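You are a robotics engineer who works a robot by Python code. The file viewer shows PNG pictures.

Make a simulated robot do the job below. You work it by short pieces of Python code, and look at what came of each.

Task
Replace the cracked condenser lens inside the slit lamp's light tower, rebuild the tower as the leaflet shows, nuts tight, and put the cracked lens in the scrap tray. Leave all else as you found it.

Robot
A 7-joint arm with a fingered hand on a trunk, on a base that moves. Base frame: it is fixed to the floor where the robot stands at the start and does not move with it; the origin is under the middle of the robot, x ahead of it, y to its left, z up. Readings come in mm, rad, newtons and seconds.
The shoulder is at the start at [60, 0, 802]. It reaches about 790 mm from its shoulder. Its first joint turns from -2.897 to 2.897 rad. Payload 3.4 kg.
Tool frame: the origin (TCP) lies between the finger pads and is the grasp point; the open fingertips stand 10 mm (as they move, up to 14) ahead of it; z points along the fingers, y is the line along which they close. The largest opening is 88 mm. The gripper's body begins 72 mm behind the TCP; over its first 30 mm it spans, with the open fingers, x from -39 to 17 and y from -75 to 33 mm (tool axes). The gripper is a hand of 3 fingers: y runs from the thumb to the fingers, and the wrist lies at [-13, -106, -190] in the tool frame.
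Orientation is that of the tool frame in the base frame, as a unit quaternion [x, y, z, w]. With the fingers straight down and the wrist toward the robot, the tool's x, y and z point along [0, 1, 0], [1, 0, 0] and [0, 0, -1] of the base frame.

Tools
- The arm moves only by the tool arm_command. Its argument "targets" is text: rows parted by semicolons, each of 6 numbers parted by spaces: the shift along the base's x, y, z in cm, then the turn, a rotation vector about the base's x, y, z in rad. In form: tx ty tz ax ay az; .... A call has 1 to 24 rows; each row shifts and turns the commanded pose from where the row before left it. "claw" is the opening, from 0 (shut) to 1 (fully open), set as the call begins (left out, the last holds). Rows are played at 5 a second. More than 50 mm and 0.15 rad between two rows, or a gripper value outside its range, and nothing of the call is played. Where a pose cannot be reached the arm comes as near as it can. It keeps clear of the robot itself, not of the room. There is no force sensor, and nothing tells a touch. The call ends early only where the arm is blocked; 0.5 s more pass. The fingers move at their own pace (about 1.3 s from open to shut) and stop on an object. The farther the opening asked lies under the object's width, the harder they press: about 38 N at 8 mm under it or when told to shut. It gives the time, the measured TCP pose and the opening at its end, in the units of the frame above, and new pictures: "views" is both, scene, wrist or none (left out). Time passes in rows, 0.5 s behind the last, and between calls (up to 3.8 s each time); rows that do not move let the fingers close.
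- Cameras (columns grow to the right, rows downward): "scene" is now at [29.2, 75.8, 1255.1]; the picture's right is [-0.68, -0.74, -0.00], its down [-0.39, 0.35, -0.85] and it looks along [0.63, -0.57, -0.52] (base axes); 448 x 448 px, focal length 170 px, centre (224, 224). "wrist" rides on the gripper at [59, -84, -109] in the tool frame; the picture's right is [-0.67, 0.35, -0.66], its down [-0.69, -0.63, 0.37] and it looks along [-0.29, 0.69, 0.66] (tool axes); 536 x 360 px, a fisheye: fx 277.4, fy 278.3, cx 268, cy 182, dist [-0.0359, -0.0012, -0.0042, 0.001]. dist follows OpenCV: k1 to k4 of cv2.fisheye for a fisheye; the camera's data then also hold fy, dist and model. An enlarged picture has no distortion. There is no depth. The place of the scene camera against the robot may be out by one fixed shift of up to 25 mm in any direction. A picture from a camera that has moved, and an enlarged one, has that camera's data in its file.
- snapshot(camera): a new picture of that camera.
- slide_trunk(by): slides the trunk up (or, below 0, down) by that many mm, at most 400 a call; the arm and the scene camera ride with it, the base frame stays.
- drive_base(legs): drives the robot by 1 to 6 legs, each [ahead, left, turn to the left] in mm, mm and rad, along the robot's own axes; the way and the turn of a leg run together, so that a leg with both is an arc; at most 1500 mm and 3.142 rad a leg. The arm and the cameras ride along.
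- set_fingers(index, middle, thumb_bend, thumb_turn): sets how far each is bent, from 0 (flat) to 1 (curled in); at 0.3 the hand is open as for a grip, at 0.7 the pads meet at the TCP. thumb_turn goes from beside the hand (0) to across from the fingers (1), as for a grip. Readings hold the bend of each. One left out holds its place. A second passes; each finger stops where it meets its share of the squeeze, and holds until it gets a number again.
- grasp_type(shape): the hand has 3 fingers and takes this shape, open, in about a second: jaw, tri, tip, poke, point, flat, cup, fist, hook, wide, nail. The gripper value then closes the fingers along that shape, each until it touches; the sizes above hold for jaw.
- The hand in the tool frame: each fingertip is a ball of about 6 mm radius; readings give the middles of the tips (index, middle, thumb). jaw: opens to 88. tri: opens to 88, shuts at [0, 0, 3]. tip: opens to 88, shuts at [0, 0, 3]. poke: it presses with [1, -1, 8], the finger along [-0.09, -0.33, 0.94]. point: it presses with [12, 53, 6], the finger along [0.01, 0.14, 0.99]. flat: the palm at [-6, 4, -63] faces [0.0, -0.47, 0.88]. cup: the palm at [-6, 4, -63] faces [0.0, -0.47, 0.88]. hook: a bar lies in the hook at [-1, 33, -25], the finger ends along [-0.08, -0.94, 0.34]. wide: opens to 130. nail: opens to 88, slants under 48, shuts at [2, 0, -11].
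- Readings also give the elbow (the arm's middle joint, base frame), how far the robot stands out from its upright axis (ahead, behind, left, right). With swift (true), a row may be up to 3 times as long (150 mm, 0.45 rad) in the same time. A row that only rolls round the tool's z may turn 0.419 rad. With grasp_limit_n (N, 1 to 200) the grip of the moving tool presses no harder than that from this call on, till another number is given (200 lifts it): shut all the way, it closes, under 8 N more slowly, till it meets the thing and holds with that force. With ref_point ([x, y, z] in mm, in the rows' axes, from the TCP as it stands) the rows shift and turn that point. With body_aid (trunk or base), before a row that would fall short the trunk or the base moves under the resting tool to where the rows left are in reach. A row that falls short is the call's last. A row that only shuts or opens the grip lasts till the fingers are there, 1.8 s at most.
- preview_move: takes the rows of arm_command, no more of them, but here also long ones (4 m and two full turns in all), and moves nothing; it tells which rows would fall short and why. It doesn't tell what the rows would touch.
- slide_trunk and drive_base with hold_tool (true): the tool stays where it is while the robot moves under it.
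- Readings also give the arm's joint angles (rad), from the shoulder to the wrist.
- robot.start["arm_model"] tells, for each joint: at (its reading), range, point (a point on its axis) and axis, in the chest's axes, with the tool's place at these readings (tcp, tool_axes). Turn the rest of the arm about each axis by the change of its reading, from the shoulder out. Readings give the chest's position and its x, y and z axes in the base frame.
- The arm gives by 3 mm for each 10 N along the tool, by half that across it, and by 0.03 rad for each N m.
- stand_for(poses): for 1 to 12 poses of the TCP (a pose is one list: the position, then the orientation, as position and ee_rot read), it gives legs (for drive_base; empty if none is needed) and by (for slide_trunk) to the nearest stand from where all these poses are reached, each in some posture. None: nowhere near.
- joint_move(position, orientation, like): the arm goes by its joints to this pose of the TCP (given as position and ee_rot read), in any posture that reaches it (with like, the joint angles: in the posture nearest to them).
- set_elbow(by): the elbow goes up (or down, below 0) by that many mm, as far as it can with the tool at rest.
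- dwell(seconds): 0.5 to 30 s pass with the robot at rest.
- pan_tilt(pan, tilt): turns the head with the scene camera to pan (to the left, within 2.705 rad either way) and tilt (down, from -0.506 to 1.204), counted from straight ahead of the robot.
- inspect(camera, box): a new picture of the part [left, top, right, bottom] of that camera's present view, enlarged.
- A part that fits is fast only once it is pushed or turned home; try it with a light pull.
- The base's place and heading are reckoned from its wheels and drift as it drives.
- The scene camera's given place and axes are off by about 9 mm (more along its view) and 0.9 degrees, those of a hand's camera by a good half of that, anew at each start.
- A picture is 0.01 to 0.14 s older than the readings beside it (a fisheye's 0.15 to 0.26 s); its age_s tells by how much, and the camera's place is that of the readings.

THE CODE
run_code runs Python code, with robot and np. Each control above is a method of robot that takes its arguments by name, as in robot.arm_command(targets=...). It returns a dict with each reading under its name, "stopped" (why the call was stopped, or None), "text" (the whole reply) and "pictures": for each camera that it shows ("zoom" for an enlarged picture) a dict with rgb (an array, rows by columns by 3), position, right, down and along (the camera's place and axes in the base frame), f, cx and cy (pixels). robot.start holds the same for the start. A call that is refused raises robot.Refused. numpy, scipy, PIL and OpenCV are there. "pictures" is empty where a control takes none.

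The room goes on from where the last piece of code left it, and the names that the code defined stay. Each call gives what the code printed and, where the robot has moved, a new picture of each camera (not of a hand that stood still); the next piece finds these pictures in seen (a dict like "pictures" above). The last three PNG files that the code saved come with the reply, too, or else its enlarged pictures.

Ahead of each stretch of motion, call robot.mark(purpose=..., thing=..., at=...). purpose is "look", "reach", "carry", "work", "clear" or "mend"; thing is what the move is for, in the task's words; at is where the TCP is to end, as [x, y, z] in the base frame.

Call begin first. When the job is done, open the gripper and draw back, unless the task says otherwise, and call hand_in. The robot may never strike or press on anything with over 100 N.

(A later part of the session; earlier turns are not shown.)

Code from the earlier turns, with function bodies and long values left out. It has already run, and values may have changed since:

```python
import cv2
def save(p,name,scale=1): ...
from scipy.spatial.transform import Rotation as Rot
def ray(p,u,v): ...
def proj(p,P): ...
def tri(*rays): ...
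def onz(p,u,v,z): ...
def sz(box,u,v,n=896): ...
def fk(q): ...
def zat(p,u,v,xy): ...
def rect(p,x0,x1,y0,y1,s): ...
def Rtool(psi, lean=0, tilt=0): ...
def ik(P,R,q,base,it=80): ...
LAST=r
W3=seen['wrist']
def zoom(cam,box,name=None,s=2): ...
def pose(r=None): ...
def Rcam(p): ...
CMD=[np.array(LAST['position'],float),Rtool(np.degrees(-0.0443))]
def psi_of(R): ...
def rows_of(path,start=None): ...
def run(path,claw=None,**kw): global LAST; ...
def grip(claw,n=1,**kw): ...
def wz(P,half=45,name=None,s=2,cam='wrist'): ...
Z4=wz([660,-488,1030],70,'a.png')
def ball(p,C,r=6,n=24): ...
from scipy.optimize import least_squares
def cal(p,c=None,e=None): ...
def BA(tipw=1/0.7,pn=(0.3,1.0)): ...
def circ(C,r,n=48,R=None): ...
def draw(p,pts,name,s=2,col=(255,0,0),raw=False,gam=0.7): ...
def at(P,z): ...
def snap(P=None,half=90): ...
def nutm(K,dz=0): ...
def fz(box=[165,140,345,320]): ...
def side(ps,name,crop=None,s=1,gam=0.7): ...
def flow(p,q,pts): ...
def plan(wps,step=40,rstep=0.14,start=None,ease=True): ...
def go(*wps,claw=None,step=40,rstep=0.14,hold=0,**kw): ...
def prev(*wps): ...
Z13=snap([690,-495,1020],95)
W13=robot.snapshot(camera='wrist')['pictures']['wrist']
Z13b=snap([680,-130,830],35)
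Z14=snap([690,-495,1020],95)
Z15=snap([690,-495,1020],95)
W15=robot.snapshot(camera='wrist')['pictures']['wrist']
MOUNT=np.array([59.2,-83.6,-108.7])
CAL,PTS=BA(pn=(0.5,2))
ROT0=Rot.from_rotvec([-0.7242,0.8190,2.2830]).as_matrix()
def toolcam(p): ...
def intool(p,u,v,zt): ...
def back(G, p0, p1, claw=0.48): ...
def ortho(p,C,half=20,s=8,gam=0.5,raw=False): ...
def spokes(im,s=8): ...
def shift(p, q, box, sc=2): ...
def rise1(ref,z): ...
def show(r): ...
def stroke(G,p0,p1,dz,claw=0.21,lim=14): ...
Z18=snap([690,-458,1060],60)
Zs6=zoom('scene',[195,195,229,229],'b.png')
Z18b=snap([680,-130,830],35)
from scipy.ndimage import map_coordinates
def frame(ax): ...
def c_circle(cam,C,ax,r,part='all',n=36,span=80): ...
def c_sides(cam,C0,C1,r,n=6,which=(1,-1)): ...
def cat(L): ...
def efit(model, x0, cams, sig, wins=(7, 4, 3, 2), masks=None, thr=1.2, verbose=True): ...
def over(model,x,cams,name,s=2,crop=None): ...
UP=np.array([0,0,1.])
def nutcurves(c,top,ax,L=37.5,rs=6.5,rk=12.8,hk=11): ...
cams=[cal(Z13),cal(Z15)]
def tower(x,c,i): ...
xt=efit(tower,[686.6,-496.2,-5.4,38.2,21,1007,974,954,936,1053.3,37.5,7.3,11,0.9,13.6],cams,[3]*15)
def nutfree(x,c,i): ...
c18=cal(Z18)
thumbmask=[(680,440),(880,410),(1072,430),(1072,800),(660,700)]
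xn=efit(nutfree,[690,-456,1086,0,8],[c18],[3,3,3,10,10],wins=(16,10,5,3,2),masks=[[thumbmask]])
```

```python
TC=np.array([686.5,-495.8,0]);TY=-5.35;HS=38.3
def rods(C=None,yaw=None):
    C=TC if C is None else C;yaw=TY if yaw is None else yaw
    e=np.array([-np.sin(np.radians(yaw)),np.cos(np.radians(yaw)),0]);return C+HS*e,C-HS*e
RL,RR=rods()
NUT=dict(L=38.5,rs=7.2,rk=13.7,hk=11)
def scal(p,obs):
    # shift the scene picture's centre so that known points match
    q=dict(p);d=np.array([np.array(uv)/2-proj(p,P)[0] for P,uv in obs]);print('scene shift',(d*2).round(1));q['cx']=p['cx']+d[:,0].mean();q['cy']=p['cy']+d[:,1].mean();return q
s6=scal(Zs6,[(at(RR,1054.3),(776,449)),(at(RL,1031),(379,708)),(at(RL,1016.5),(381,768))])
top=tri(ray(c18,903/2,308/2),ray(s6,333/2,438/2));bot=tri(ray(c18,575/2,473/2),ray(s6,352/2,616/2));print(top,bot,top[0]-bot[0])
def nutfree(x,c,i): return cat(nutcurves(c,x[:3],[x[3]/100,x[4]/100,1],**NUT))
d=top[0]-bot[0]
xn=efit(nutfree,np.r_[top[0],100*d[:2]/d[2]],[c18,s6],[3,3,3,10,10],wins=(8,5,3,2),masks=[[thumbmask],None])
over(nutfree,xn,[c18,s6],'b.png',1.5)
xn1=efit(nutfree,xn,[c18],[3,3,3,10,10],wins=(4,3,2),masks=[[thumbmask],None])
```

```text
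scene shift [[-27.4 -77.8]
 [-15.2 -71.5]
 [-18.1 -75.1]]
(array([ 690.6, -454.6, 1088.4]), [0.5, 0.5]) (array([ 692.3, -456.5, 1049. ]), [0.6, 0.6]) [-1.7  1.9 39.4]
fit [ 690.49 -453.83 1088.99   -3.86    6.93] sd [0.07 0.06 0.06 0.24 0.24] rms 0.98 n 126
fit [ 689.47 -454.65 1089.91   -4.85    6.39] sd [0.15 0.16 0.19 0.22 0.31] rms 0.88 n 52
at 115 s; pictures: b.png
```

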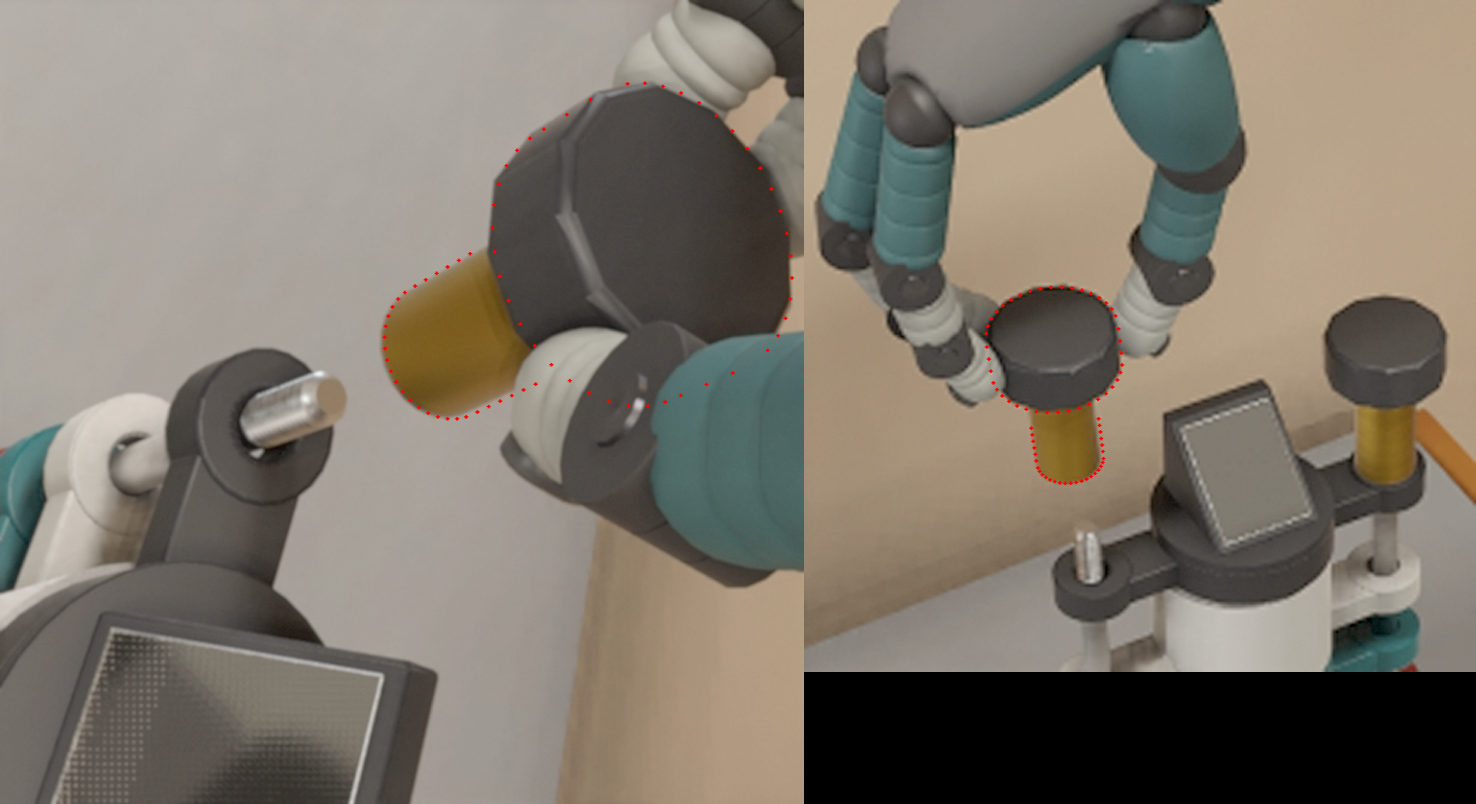

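```python
def toolof(p):
    # tool pose that goes with a wrist picture's camera data
    Rc=Rcam(p);U,_,Vt=np.linalg.svd(Rc);R=U@Vt@ROT0.T;return p['position']-R@MOUNT,R
P,R=toolof(Z18)
ax=np.array([xn[3]/100,xn[4]/100,1]);ax/=np.linalg.norm(ax)
NT=R.T@(xn[:3]-P);NA=R.T@ax;NB=NT-NUT['L']*NA;print(NT,NA,NB)
c3=cal(W3)
for z in (1070,1080,1090): print(z,onz(c3,22,91,z),onz(c3,180,267,z),[onz(cal(W15),u,v,z) for u,v in [(388,262),(390,340)]],[onz(cal(W13),u,v,z) for u,v in [(2,168),(95,3)]])
save(W15,'a.png',2);save(W13,'b.png',2)
```

```text
[ 2.63729865  1.69304234 -3.51779801] [ 0.05689606  0.05343637 -0.99694904] [ 0.4468005  -0.36425772 34.86474014]
1070 [ 576.9 -208.1 1070. ] [ 551.1 -639.8 1070. ] [array([ 516.1, -477.3, 1070. ]), array([ 522.8, -393.7, 1070. ])] [array([ 548.2, -470. , 1070. ]), array([ 543.4, -336.9, 1070. ])]
1080 [ 572.6 -215.2 1080. ] [ 547.4 -636.8 1080. ] [array([ 538.6, -471.8, 1080. ]), array([ 544.8, -395.1, 1080. ])] [array([ 551.8, -473.6, 1080. ]), array([ 547.4, -351.6, 1080. ])]
1090 [ 568.4 -222.3 1090. ] [ 543.8 -633.8 1090. ] [array([ 561.1, -466.3, 1090. ]), array([ 566.7, -396.6, 1090. ])] [array([ 555.3, -477.2, 1090. ]), array([ 551.4, -366.3, 1090. ])]
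at 115 s; pictures: a.png, b.png
```

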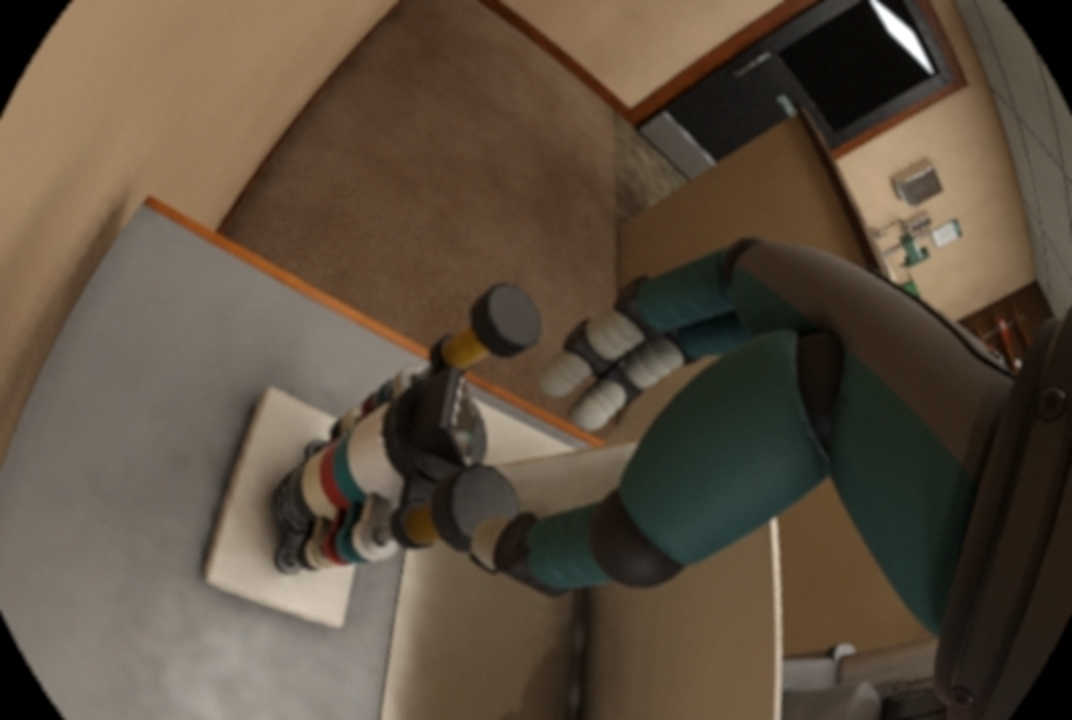

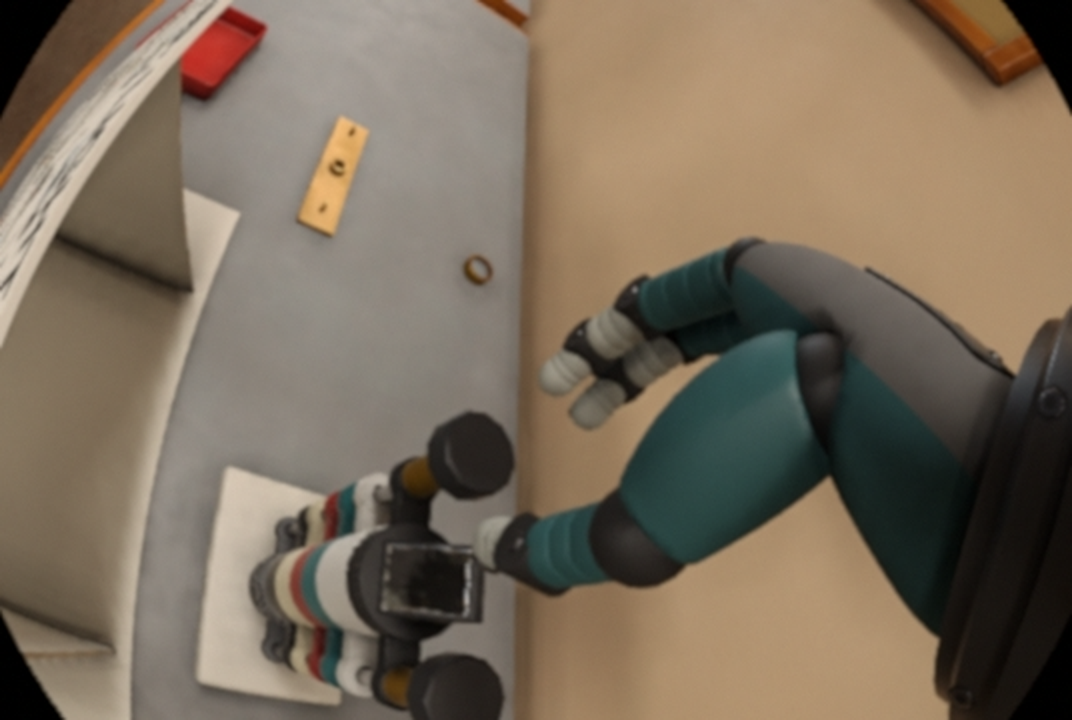

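```python
LF=dict(TL=np.array([569,-219,1087.]),TR=np.array([545,-635,1087.]),BL=np.array([418,-210,828.]))
def dleaf(P):
    a=LF['TR']-LF['TL'];b=LF['BL']-LF['TL'];P=np.atleast_2d(P)-LF['TL']
    u=np.clip(P@a/(a@a),0,1);v=np.clip(P@b/(b@b),0,1);return np.linalg.norm(P-np.outer(u,a)-np.outer(v,b),axis=1)
def basenow():
    c=LAST['chest position'];return (c[0],c[1],np.arctan2(LAST['chest axes'][0][1],LAST['chest axes'][0][0])*HSIGN,c[2])
HSIGN=1 if LAST['chest axes'][0][1]*LAST['robot x, y, heading'][2]>0 else -1
def seg(a,b,n=12): return np.linspace(a,b,n)
def clear(P,R,pts):
    T=lambda v:P+R@np.array(v,float)
    return dict(upper=dleaf(seg(pts[1],pts[3])).min()-48,fore=dleaf(seg(pts[3],pts[5],25)).min()-42,wrist=dleaf(seg(pts[5],T([-13,-60,-128]))).min()-45,cam=dleaf(T([65,-99,-123]))[0]-27,palm=dleaf(seg(T([-8,-55,-115]),T([-5,25,-75]))).min()-24,fing=min(dleaf(seg(T([0,y,-70]),T([0,y,0]))).min() for y in(-45,50))-14)
def check(*wps,base=None,q=None,start=None,every=False):
    base=base or basenow();q=np.array(LAST['joint angles']) if q is None else q;worst={}
    for P,R in plan(wps,step=25,rstep=0.12,ease=False,start=start):
        q,e,pts=ik(P,R,q,base);c=clear(P,R,pts);c['-err']=-e;c['q6']=abs(q[5])*100;c['q4']=q[3]*100
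        if every: print(P.round(),q.round(2),pts[3].round(),{k:round(v) for k,v in c.items()})
        for k,v in c.items(): worst[k]=min(worst.get(k,1e9),v)
    print({k:round(v) for k,v in worst.items()},'end q',q.round(2),'elbow',pts[3].round());return q
def upright(psi,A):
    # tool orientation at yaw psi in which the held part's axis A (tool frame) is vertical
    R=Rtool(psi);v=R@A;c=np.cross(v,UP);return Rot.from_rotvec(c/np.linalg.norm(c)*np.arcsin(np.linalg.norm(c))).as_matrix()@R
PL=np.array([683,-70,835.])
w=[([690,-430,1115],Rtool(55)),([688,-200,1115],Rtool(-20)),([685,-110,1060],Rtool(-50)),([683,-85,960],upright(-60,NA))]
print(basenow());check(*w)
go(*w,hold=1)
Z19=snap([680,-125,830],90);draw(Z19,[PL],'a.png')
```

```text
(175.2, -307.2, np.float64(-0.044315312042348384), 1102.1)
{'upper': 167, 'fore': 118, 'wrist': 120, 'cam': 109, 'palm': 130, 'fing': 67, '-err': 0, 'q6': 64, 'q4': 114} end q [-0.31  0.84  0.66  1.37 -1.18  1.46  2.26] elbow [ 435. -233. 1255.]
t 120.0 pos [683.1 -84.9 959. ] psi -60.2 err [ 0.1  0.1 -1. ] [-0.26 -0.14 -0.07] w 22.8 q [-0.34  0.83  0.61  1.36 -1.15  1.45  2.25] elb [429.3, -228.9, 1254.3] chest z 1101.4
at 120 s; pictures: scene, wrist, a.png
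```

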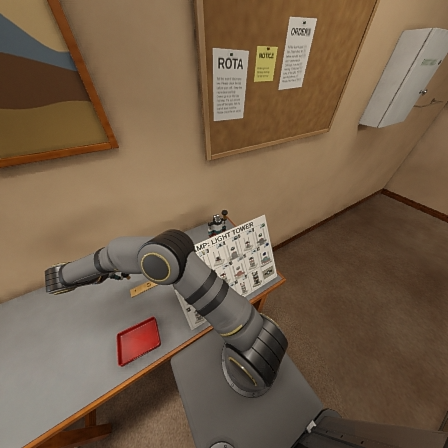

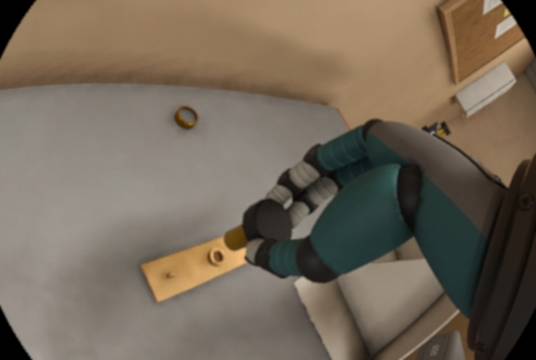

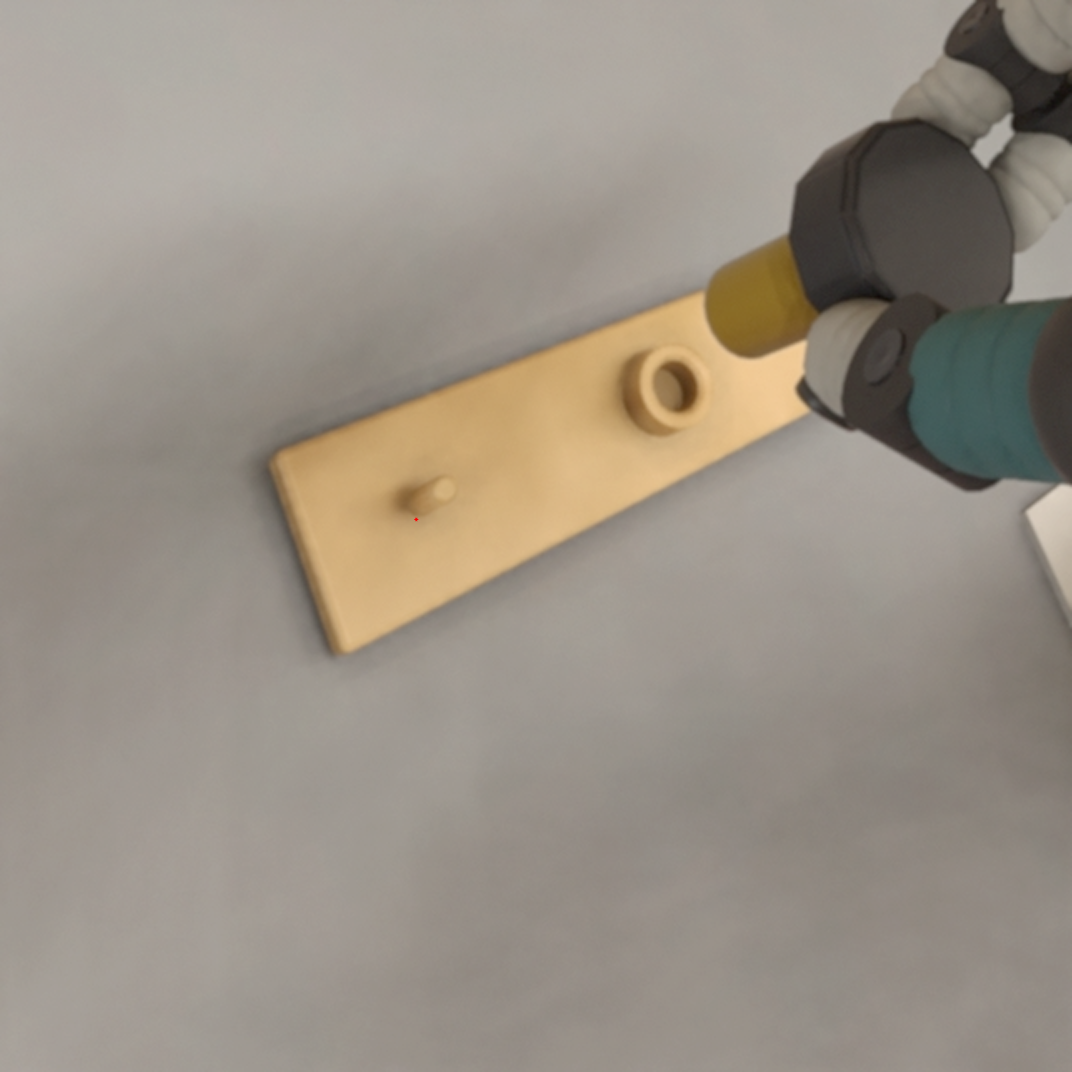

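```python
Z19p=snap([685,-75,835],25);draw(Z19p,[],'a.png')
Z19l=snap([845,-170,835],22);draw(Z19l,[],'b.png')
c13,c18b,c19=cal(Z13b),cal(Z18b),cal(Z19)
def T3(*o): return tri(*[ray(c,u/2,v/2) for c,(u,v) in o])
print('pegL top',T3((c13,(712,329)),(c18b,(771,316)),(c19,(445,488))))
print('pegL foot',T3((c13,(688,377)),(c18b,(738,361)),(c19,(422,501))))
print('cup top',T3((c13,(636,577)),(c18b,(650,554)),(c19,(675,387))))
print('corner',T3((c13,(806,366)),(c18b,(864,366)),(c19,(279,454))),T3((c13,(604,240)),(c18b,(672,217)),(c19,(346,650))))
Z19n=snap(CMD[0]-[0,0,15],50);c=cal(Z19n);P,R=toolof(Z19n)
def tmask(c,P,R):
    return proj(c,[P+R@np.array(v) for v in [(0,-9,14),(0,-7,-3),(0,-11,-30),(0,-50,-30),(0,-35,14)]])*2
A=R@NA;x=efit(nutfree,np.r_[P+R@NT,100*A[:2]/A[2]],[c],[1,1,1,5,5],wins=(6,4,3,2),masks=[[tmask(c,P,R)]])
over(nutfree,x,[c],'c.png');print(R.T@(x[:3]-P),NT)
```

```text
pegL top (array([685. , -74.6, 839.6]), [1.4, 1.1, 0.4])
pegL foot (array([685.2, -74.7, 829. ]), [1.2, 1.1, 0.0])
cup top (array([ 681.9, -129.1,  835.4]), [1.2, 1.1, 0.1])
corner (array([703.6, -56.2, 828. ]), [1.1, 1.1, 0.1]) (array([668.9, -54.2, 828. ]), [1.2, 1.1, 0.2])
fit [686.05 -82.89 964.58  -3.85   1.1 ] sd [0.06 0.17 0.16 0.2  0.22] rms 0.87 n 49
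[ 3.51361455  0.57541996 -4.53042287] [ 2.63729865  1.69304234 -3.51779801]
at 120 s; pictures: a.png, b.png, c.png
```

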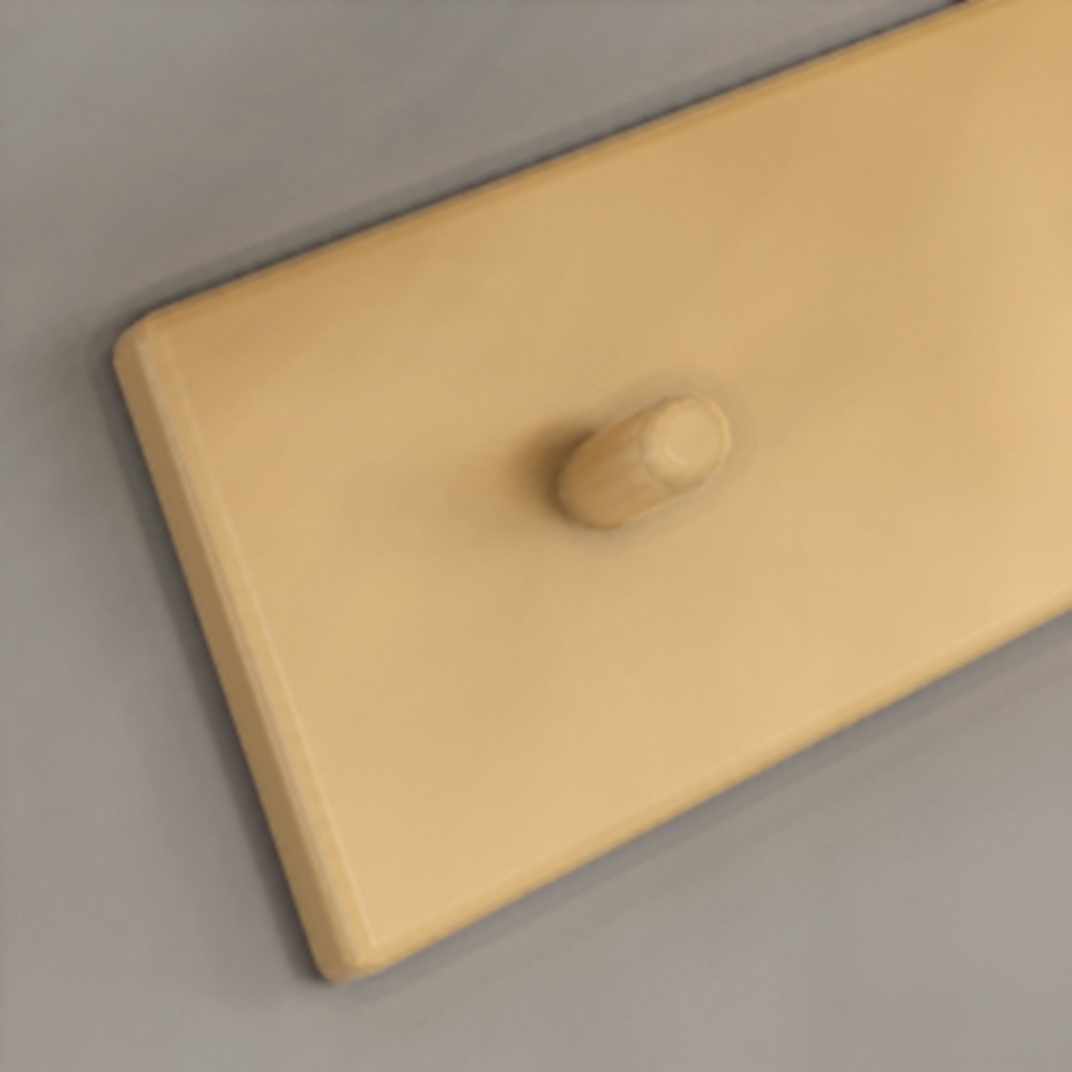

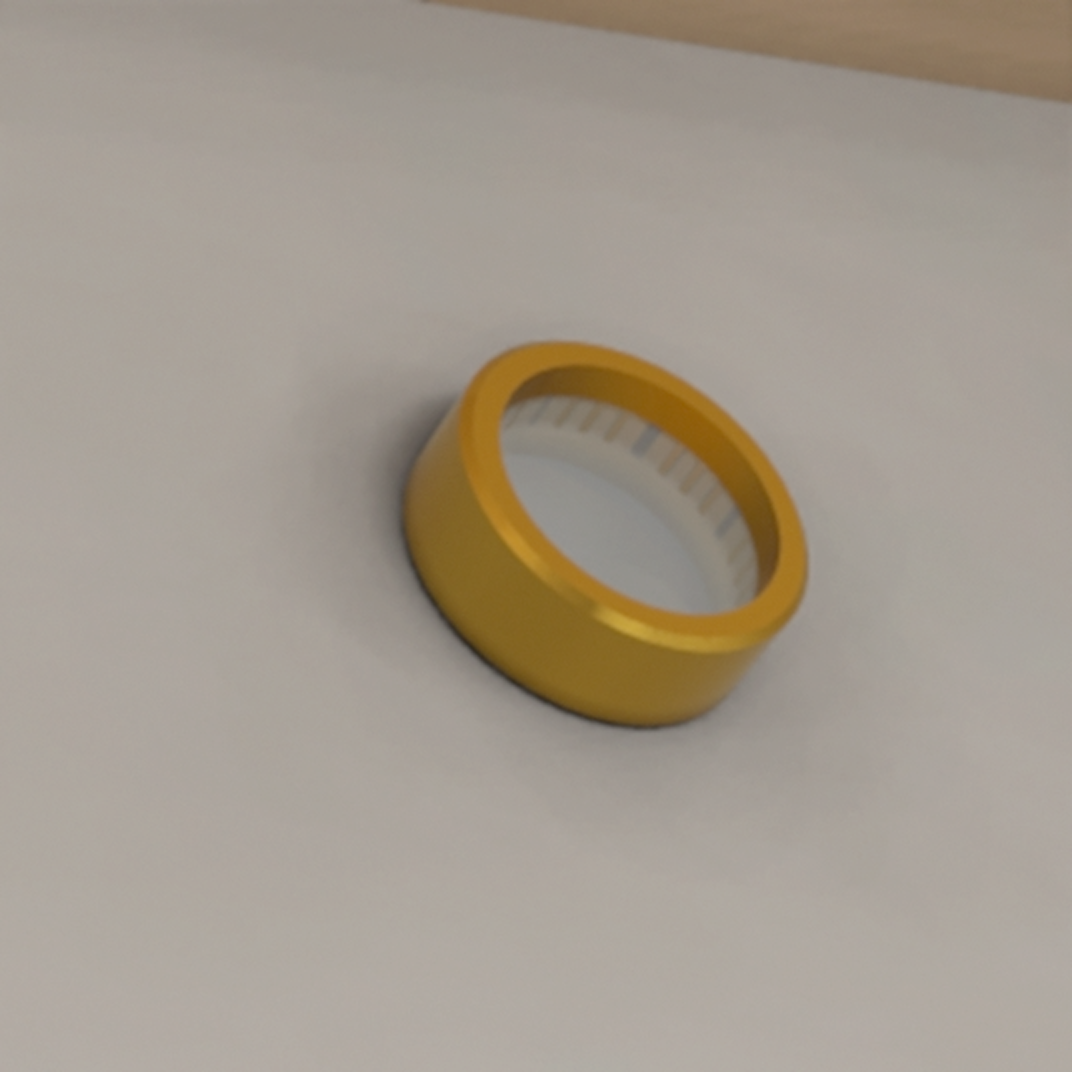

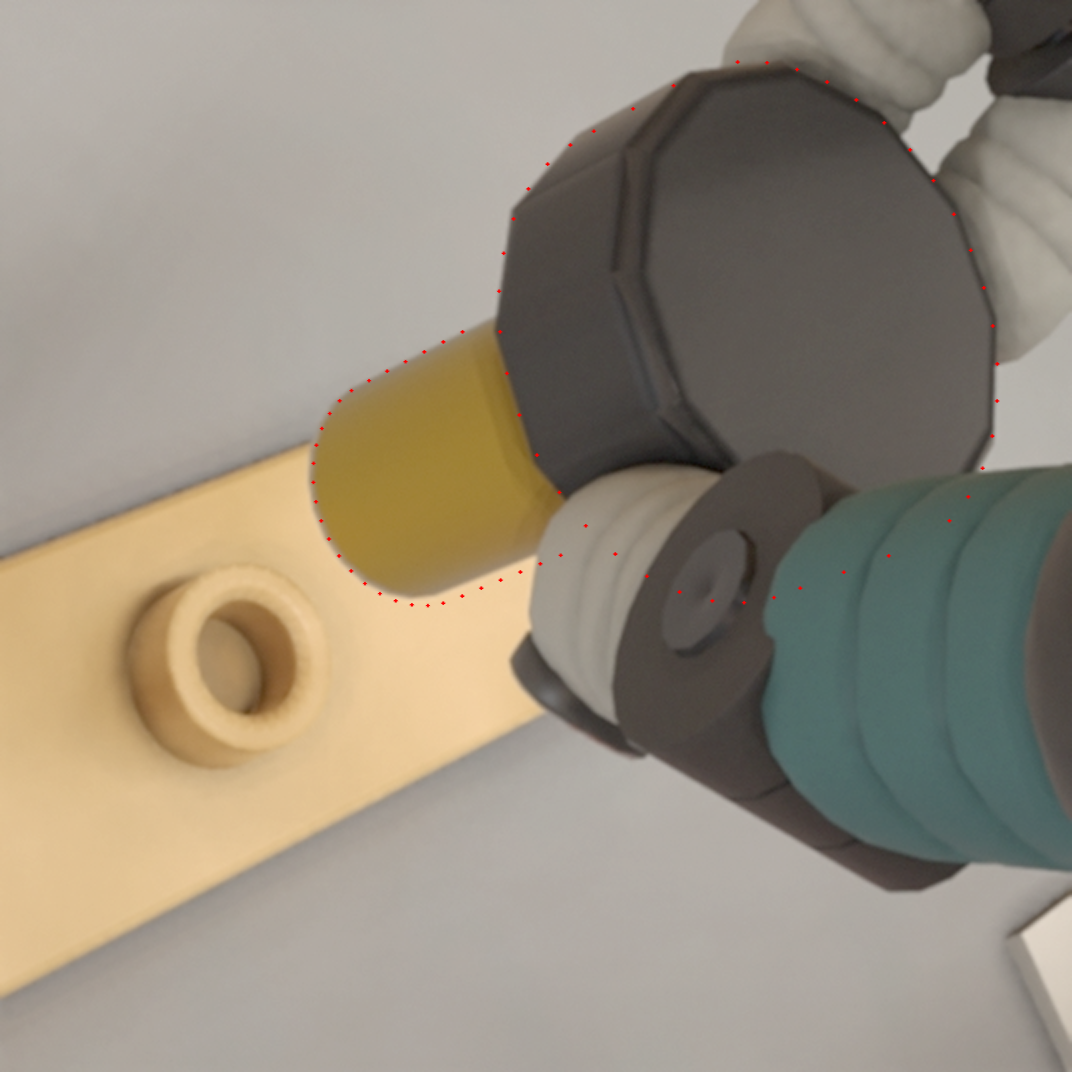

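```python
NUT['rs']=6.9
def nutfit(z,NT,NA,sig=(0.7,0.7,0.7,4,4),name=None):
    c=cal(z);P,R=toolof(z);A=R@NA
    x=efit(nutfree,np.r_[P+R@NT,100*A[:2]/A[2]],[c],sig,wins=(8,5,3,2),masks=[[tmask(c,P,R)]])
    if name: over(nutfree,x,[c],name)
    a=np.array([x[3]/100,x[4]/100,1]);a/=np.linalg.norm(a)
    nt,na=R.T@(x[:3]-P),R.T@a;print('top',nt.round(2),'axis',na.round(3),'bottom',(nt-NUT['L']*na).round(2));return nt,na
xn=efit(nutfree,xn,[c18,s6],[3,3,3,10,10],wins=(4,3,2),masks=[[thumbmask],None])
nutfit(Z18,NT,NA);NT,NA=nutfit(Z19n,NT,NA);NB=NT-NUT['L']*NA
PL=np.array([685,-74.6,839.6])
Rp=upright(-60,NA)
w=[(PL+[0,0,40]-Rp@NB,Rp),(PL+[0,0,6]-Rp@NB,Rp,20)]
check(*w);go(*w,hold=1)
Z20=snap(CMD[0]-[0,0,28],50);NT,NA=nutfit(Z20,NT,NA);NB=NT-NUT['L']*NA
P,R=toolof(Z20);print('bottom',P+R@NB)
draw(Z20,np.vstack([circ(PL,2.8,16),circ(PL-[0,0,11],2.8,16),circ(P+R@NB,6.9)]),'a.png')
```

```text
fit [ 690.77 -453.77 1088.84   -2.57    7.09] sd [0.07 0.06 0.06 0.24 0.22] rms 0.87 n 123
fit [ 689.46 -454.76 1089.98   -3.6     6.31] sd [0.13 0.14 0.18 0.2  0.26] rms 0.76 n 58
top [ 3.28  0.47 -4.51] axis [ 0.052  0.049 -0.997] bottom [ 1.26 -1.4  33.89]
fit [686.09 -83.11 964.35  -4.69  -0.09] sd [0.06 0.16 0.14 0.18 0.22] rms 0.77 n 57
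top [ 3.42  0.76 -4.29] axis [ 0.014  0.034 -0.999] bottom [ 2.89 -0.56 34.18]
{'upper': 124, 'fore': 87, 'wrist': 154, 'cam': 258, 'palm': 157, 'fing': 169, '-err': 0, 'q6': 138, 'q4': 129} end q [-0.39  1.02  0.57  1.29 -1.19  1.38  2.31] elbow [ 452. -211. 1213.]
t 121.5 pos [682.6 -75.  879.4] psi -60.1 err [ 0.8  0.7 -0.3] [-0.2  0.2 -0.1] w 22.4 q [-0.39  1.03  0.58  1.28 -1.2   1.4   2.3 ] elb [450.7, -212.9, 1208.1] chest z 1101.3  
fit [685.39 -73.97 884.6    0.33   0.91] sd [0.06 0.22 0.22 0.2  0.23] rms 0.71 n 50
top [ 3.47  0.59 -4.43] axis [ 0.015  0.027 -1.   ] bottom [ 2.88 -0.47 34.05]
bottom [685.26365651 -74.31838159 846.09711432]
at 121 s; pictures: scene, wrist, a.png
```

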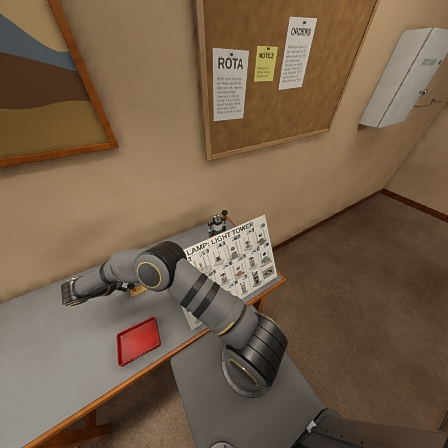

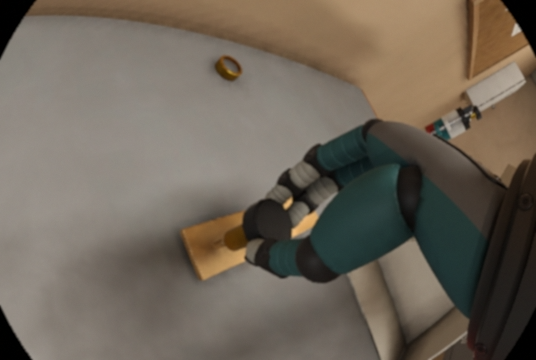

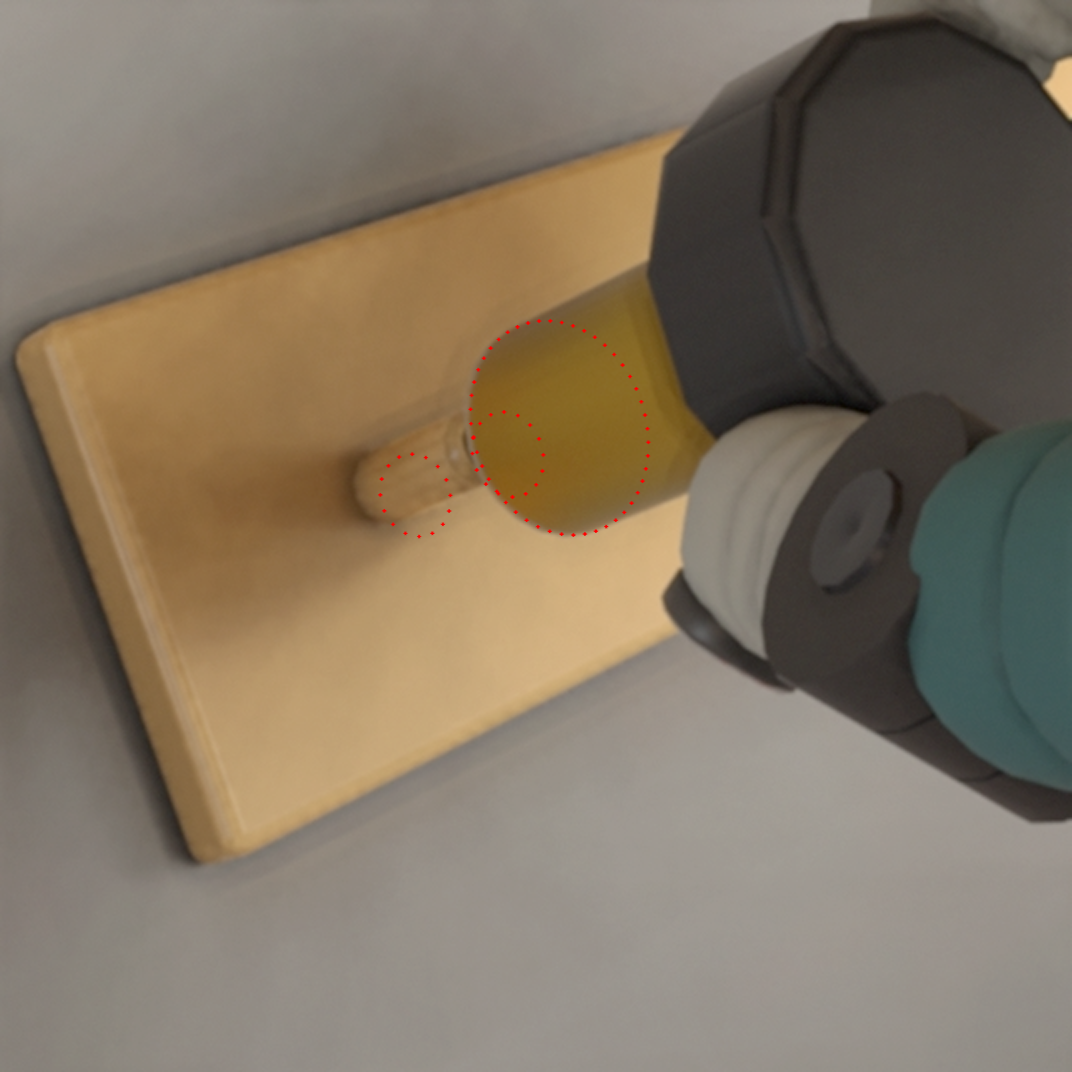

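```python
Zs7=wz(PL+[0,0,15],14,'a.png',cam='scene')
def rel(obs,pn=(0.5,2.0),ps=2.0):
    # obs: list of (picture,{name:(u,v)}); returns the points as seen from the LAST picture's nominal pose
    names=sorted({n for _,o in obs for n in o});cs=[cal(p) for p,_ in obs]
    X0=np.array([tri(*[ray(c,o[n][0]/2,o[n][1]/2) for c,(_,o) in zip(cs,obs) if n in o])[0] for n in names]);k=6*len(obs)
    def res(x):
        E=x[:k].reshape(-1,6);X=dict(zip(names,x[k:].reshape(-1,3)));r=[(E[:,:3]/pn[0]).ravel(),(E[:,3:]/pn[1]).ravel()]
        for (p,o),e in zip(obs,E):
            c=cal(p,None,e);r+=[(proj(c,X[n])[0]*2-o[n])/ps for n in o]
        return np.concatenate(r)
    s=least_squares(res,np.r_[np.zeros(k),X0.ravel()]);E=s.x[:k].reshape(-1,6);X=s.x[k:].reshape(-1,3);e=E[-1];o=cs[-1]['position']
    Y=o+(X-o-e[:3])@Rot.from_rotvec(e[3:]/1000).as_matrix()
    print('cost',round(2*s.cost,1),len(s.fun)-len(s.x),'E',E.round(1).tolist())
    for n,a,b in zip(names,X,Y):print(n,a.round(1),'rel',b.round(1))
    return dict(zip(names,X)),dict(zip(names,Y))
Xw,Xr=rel([(Z13b,dict(top=(712,329),foot=(688,377),c1=(806,366),c2=(604,240))),(Z18b,dict(top=(771,316),foot=(738,361),c1=(864,366),c2=(672,217))),(Z19p,dict(top=(692,437),foot=(603,485),c1=(142,326),c2=(368,958))),(Z20,dict(foot=(390,482),c1=(42,333),c2=(232,850)))],ps=3)
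```

```text
cost 17.2 18 E [[0.2, 0.0, 0.0, 0.3, -1.1, -1.4], [-0.0, -0.1, -0.2, -2.2, 0.3, -0.0], [0.2, 0.4, -0.1, 1.5, -0.9, 0.2], [-0.4, -0.3, 0.2, -0.8, 1.1, -0.5]]
c1 [704.2 -55.7 826.7] rel [704.8 -55.2 826.4]
c2 [669.8 -54.  826.8] rel [670.4 -53.6 826.5]
foot [685.8 -74.  827.8] rel [686.4 -73.6 827.5]
top [685.6 -74.5 838.8] rel [686.2 -74.  838.5]
at 121 s; pictures: a.png
```

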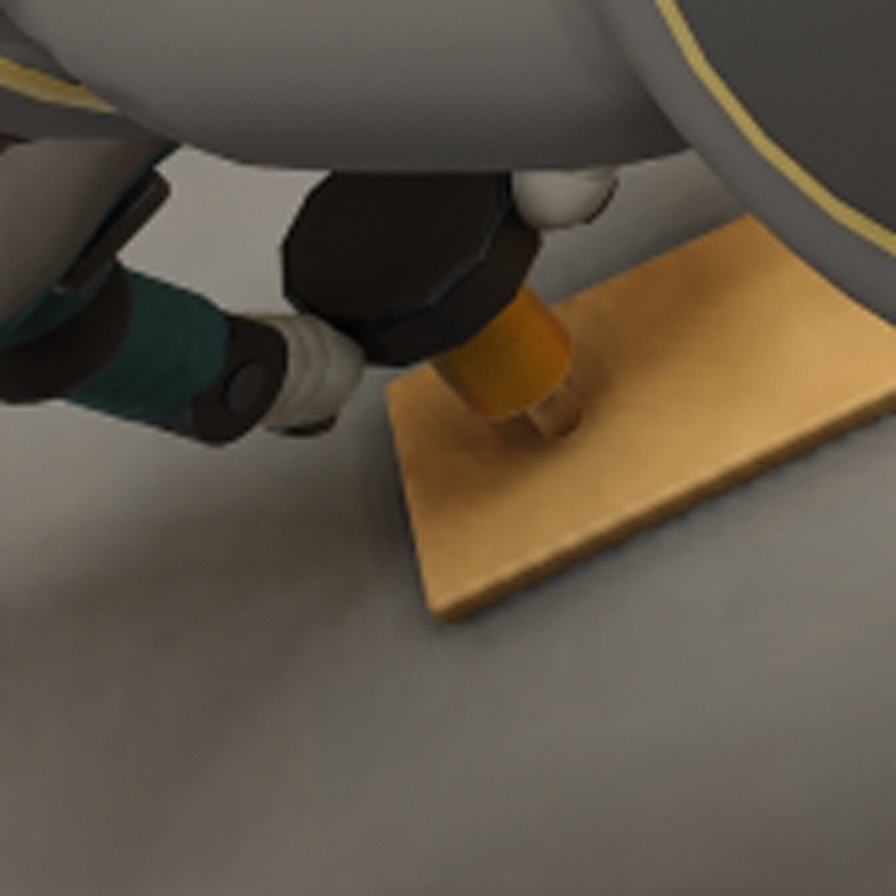

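```python
p0=CMD[0]+[1.0,0.3,0];Rp=CMD[1]
go((p0-[0,0,4],Rp),(p0-[0,0,17.5],Rp,5),hold=1)
Z21=snap(CMD[0]-[0,0,20],50);nt,na=nutfit(Z21,NT,NA,name='a.png')
P,R=toolof(Z21);print('bottom',P+R@(nt-NUT['L']*na))
Zs7=wz(PL+[0,0,15],14,'b.png',cam='scene')
```

```text
t 122.8 pos [682.8 -74.9 863.3] psi -60.0 err [0.  0.5 1.1] [-0.06  0.13  0.02] w 22.5 q [-0.4   1.08  0.56  1.26 -1.21  1.38  2.31] elb [454.8, -207.5, 1196.7] chest z 1101.4  
fit [686.53 -72.92 867.49   0.79   0.52] sd [0.05 0.16 0.15 0.18 0.21] rms 0.88 n 58
top [ 3.38  0.28 -4.88] axis [ 0.021  0.034 -0.999] bottom [ 2.59 -1.01 33.59]
bottom [686.22225825 -73.11998774 828.98758908]
at 123 s; pictures: scene, wrist, a.png, b.png
```

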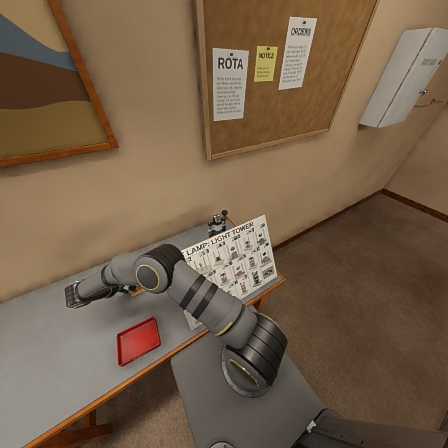

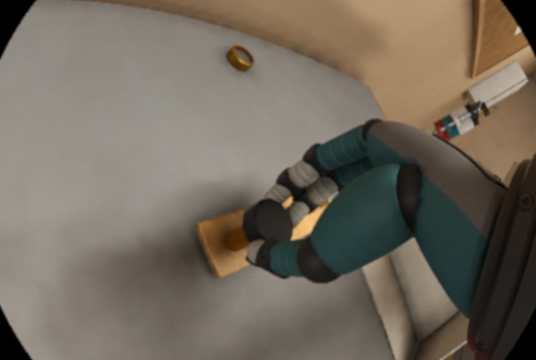

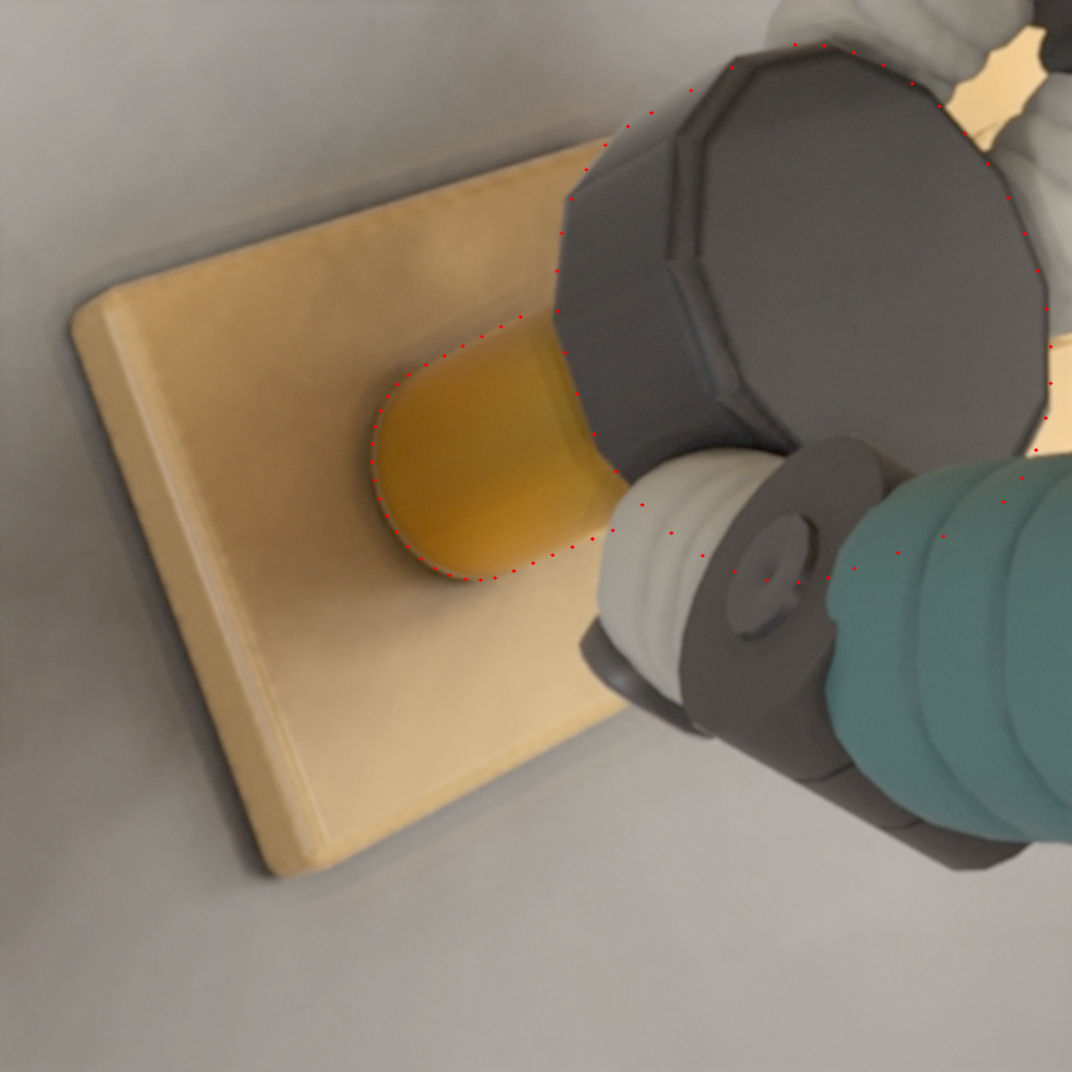

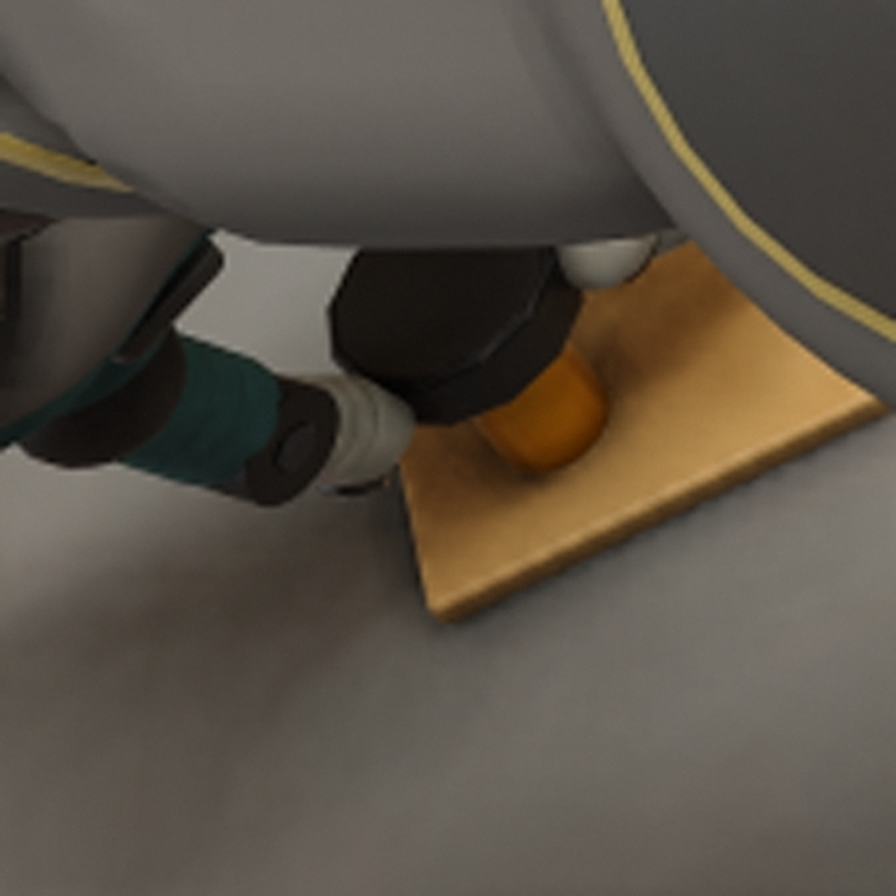

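```python
NUT1=dict(cmd=[CMD[0].copy(),CMD[1].copy()],pic=Z21)
robot.mark(purpose='clear',thing='left nut',at=list(CMD[0]+[0,0,40]))
grip(0.5,n=2)
Z22=snap(CMD[0]-[0,0,20],50)
G2=at(RR,1052.0)
robot.mark(purpose='reach',thing='right nut',at=list(G2))
w=[(CMD[0]+[0,0,45],CMD[1],25),([684,-100,1040],Rtool(-70)),([684,-200,1100],Rtool(-85)),([684,-480,1100],Rtool(-110)),(G2+[0,0,24],Rtool(-120))]
check(*w,(G2,Rtool(-120)),(G2,Rtool(-30)),(G2,Rtool(60)))
go(*w,hold=1)
Z23=snap(at(RR,1035),75)
def nutup(x,c,i): return cat(nutcurves(c,x[:3],UP,**NUT))
c=cal(Z23);P,R=toolof(Z23)
x=efit(nutup,at(RR,1054.3),[c],[2,2,0.3],wins=(8,5,3,2),masks=[[tmask(c,P,R)]])
over(nutup,x,[c],'a.png');print(P-CMD[0])
draw(Z22,[],'b.png')
```

```text
t 124.3 pos [682.8 -74.6 862.9] psi -60.0 err [0.  0.8 0.7] [-0.06  0.13  0.02] w 42.7 q [-0.4   1.08  0.56  1.26 -1.21  1.37  2.31] elb [455.5, -204.0, 1204.5] chest z 1101.3  
{'upper': 125, 'fore': 88, 'wrist': 72, 'cam': 62, 'palm': 87, 'fing': 73, '-err': 0, 'q6': 52, 'q4': 98} end q [ 1.16  1.12  1.32  0.98 -0.43  1.47 -1.34] elbow [ 351. -520. 1207.]
t 129.6 pos [ 686.4 -534.1 1077.5] psi -120.1 err [ 3.5 -0.2  1.5] [ 0.    0.   -0.13] w 42.7 q [ 0.41  0.74  0.38  0.99 -0.85  1.7   1.96] elb [419.8, -388.0, 1272.3] chest z 1102.3  
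fit [ 686.2 -534.2 1054.4] sd [0.13 0.07 0.2 ] rms 0.7 n 61
[ 2.11466009 -0.3840042   0.25779637]
at 130 s; pictures: scene, wrist, a.png, b.png
```

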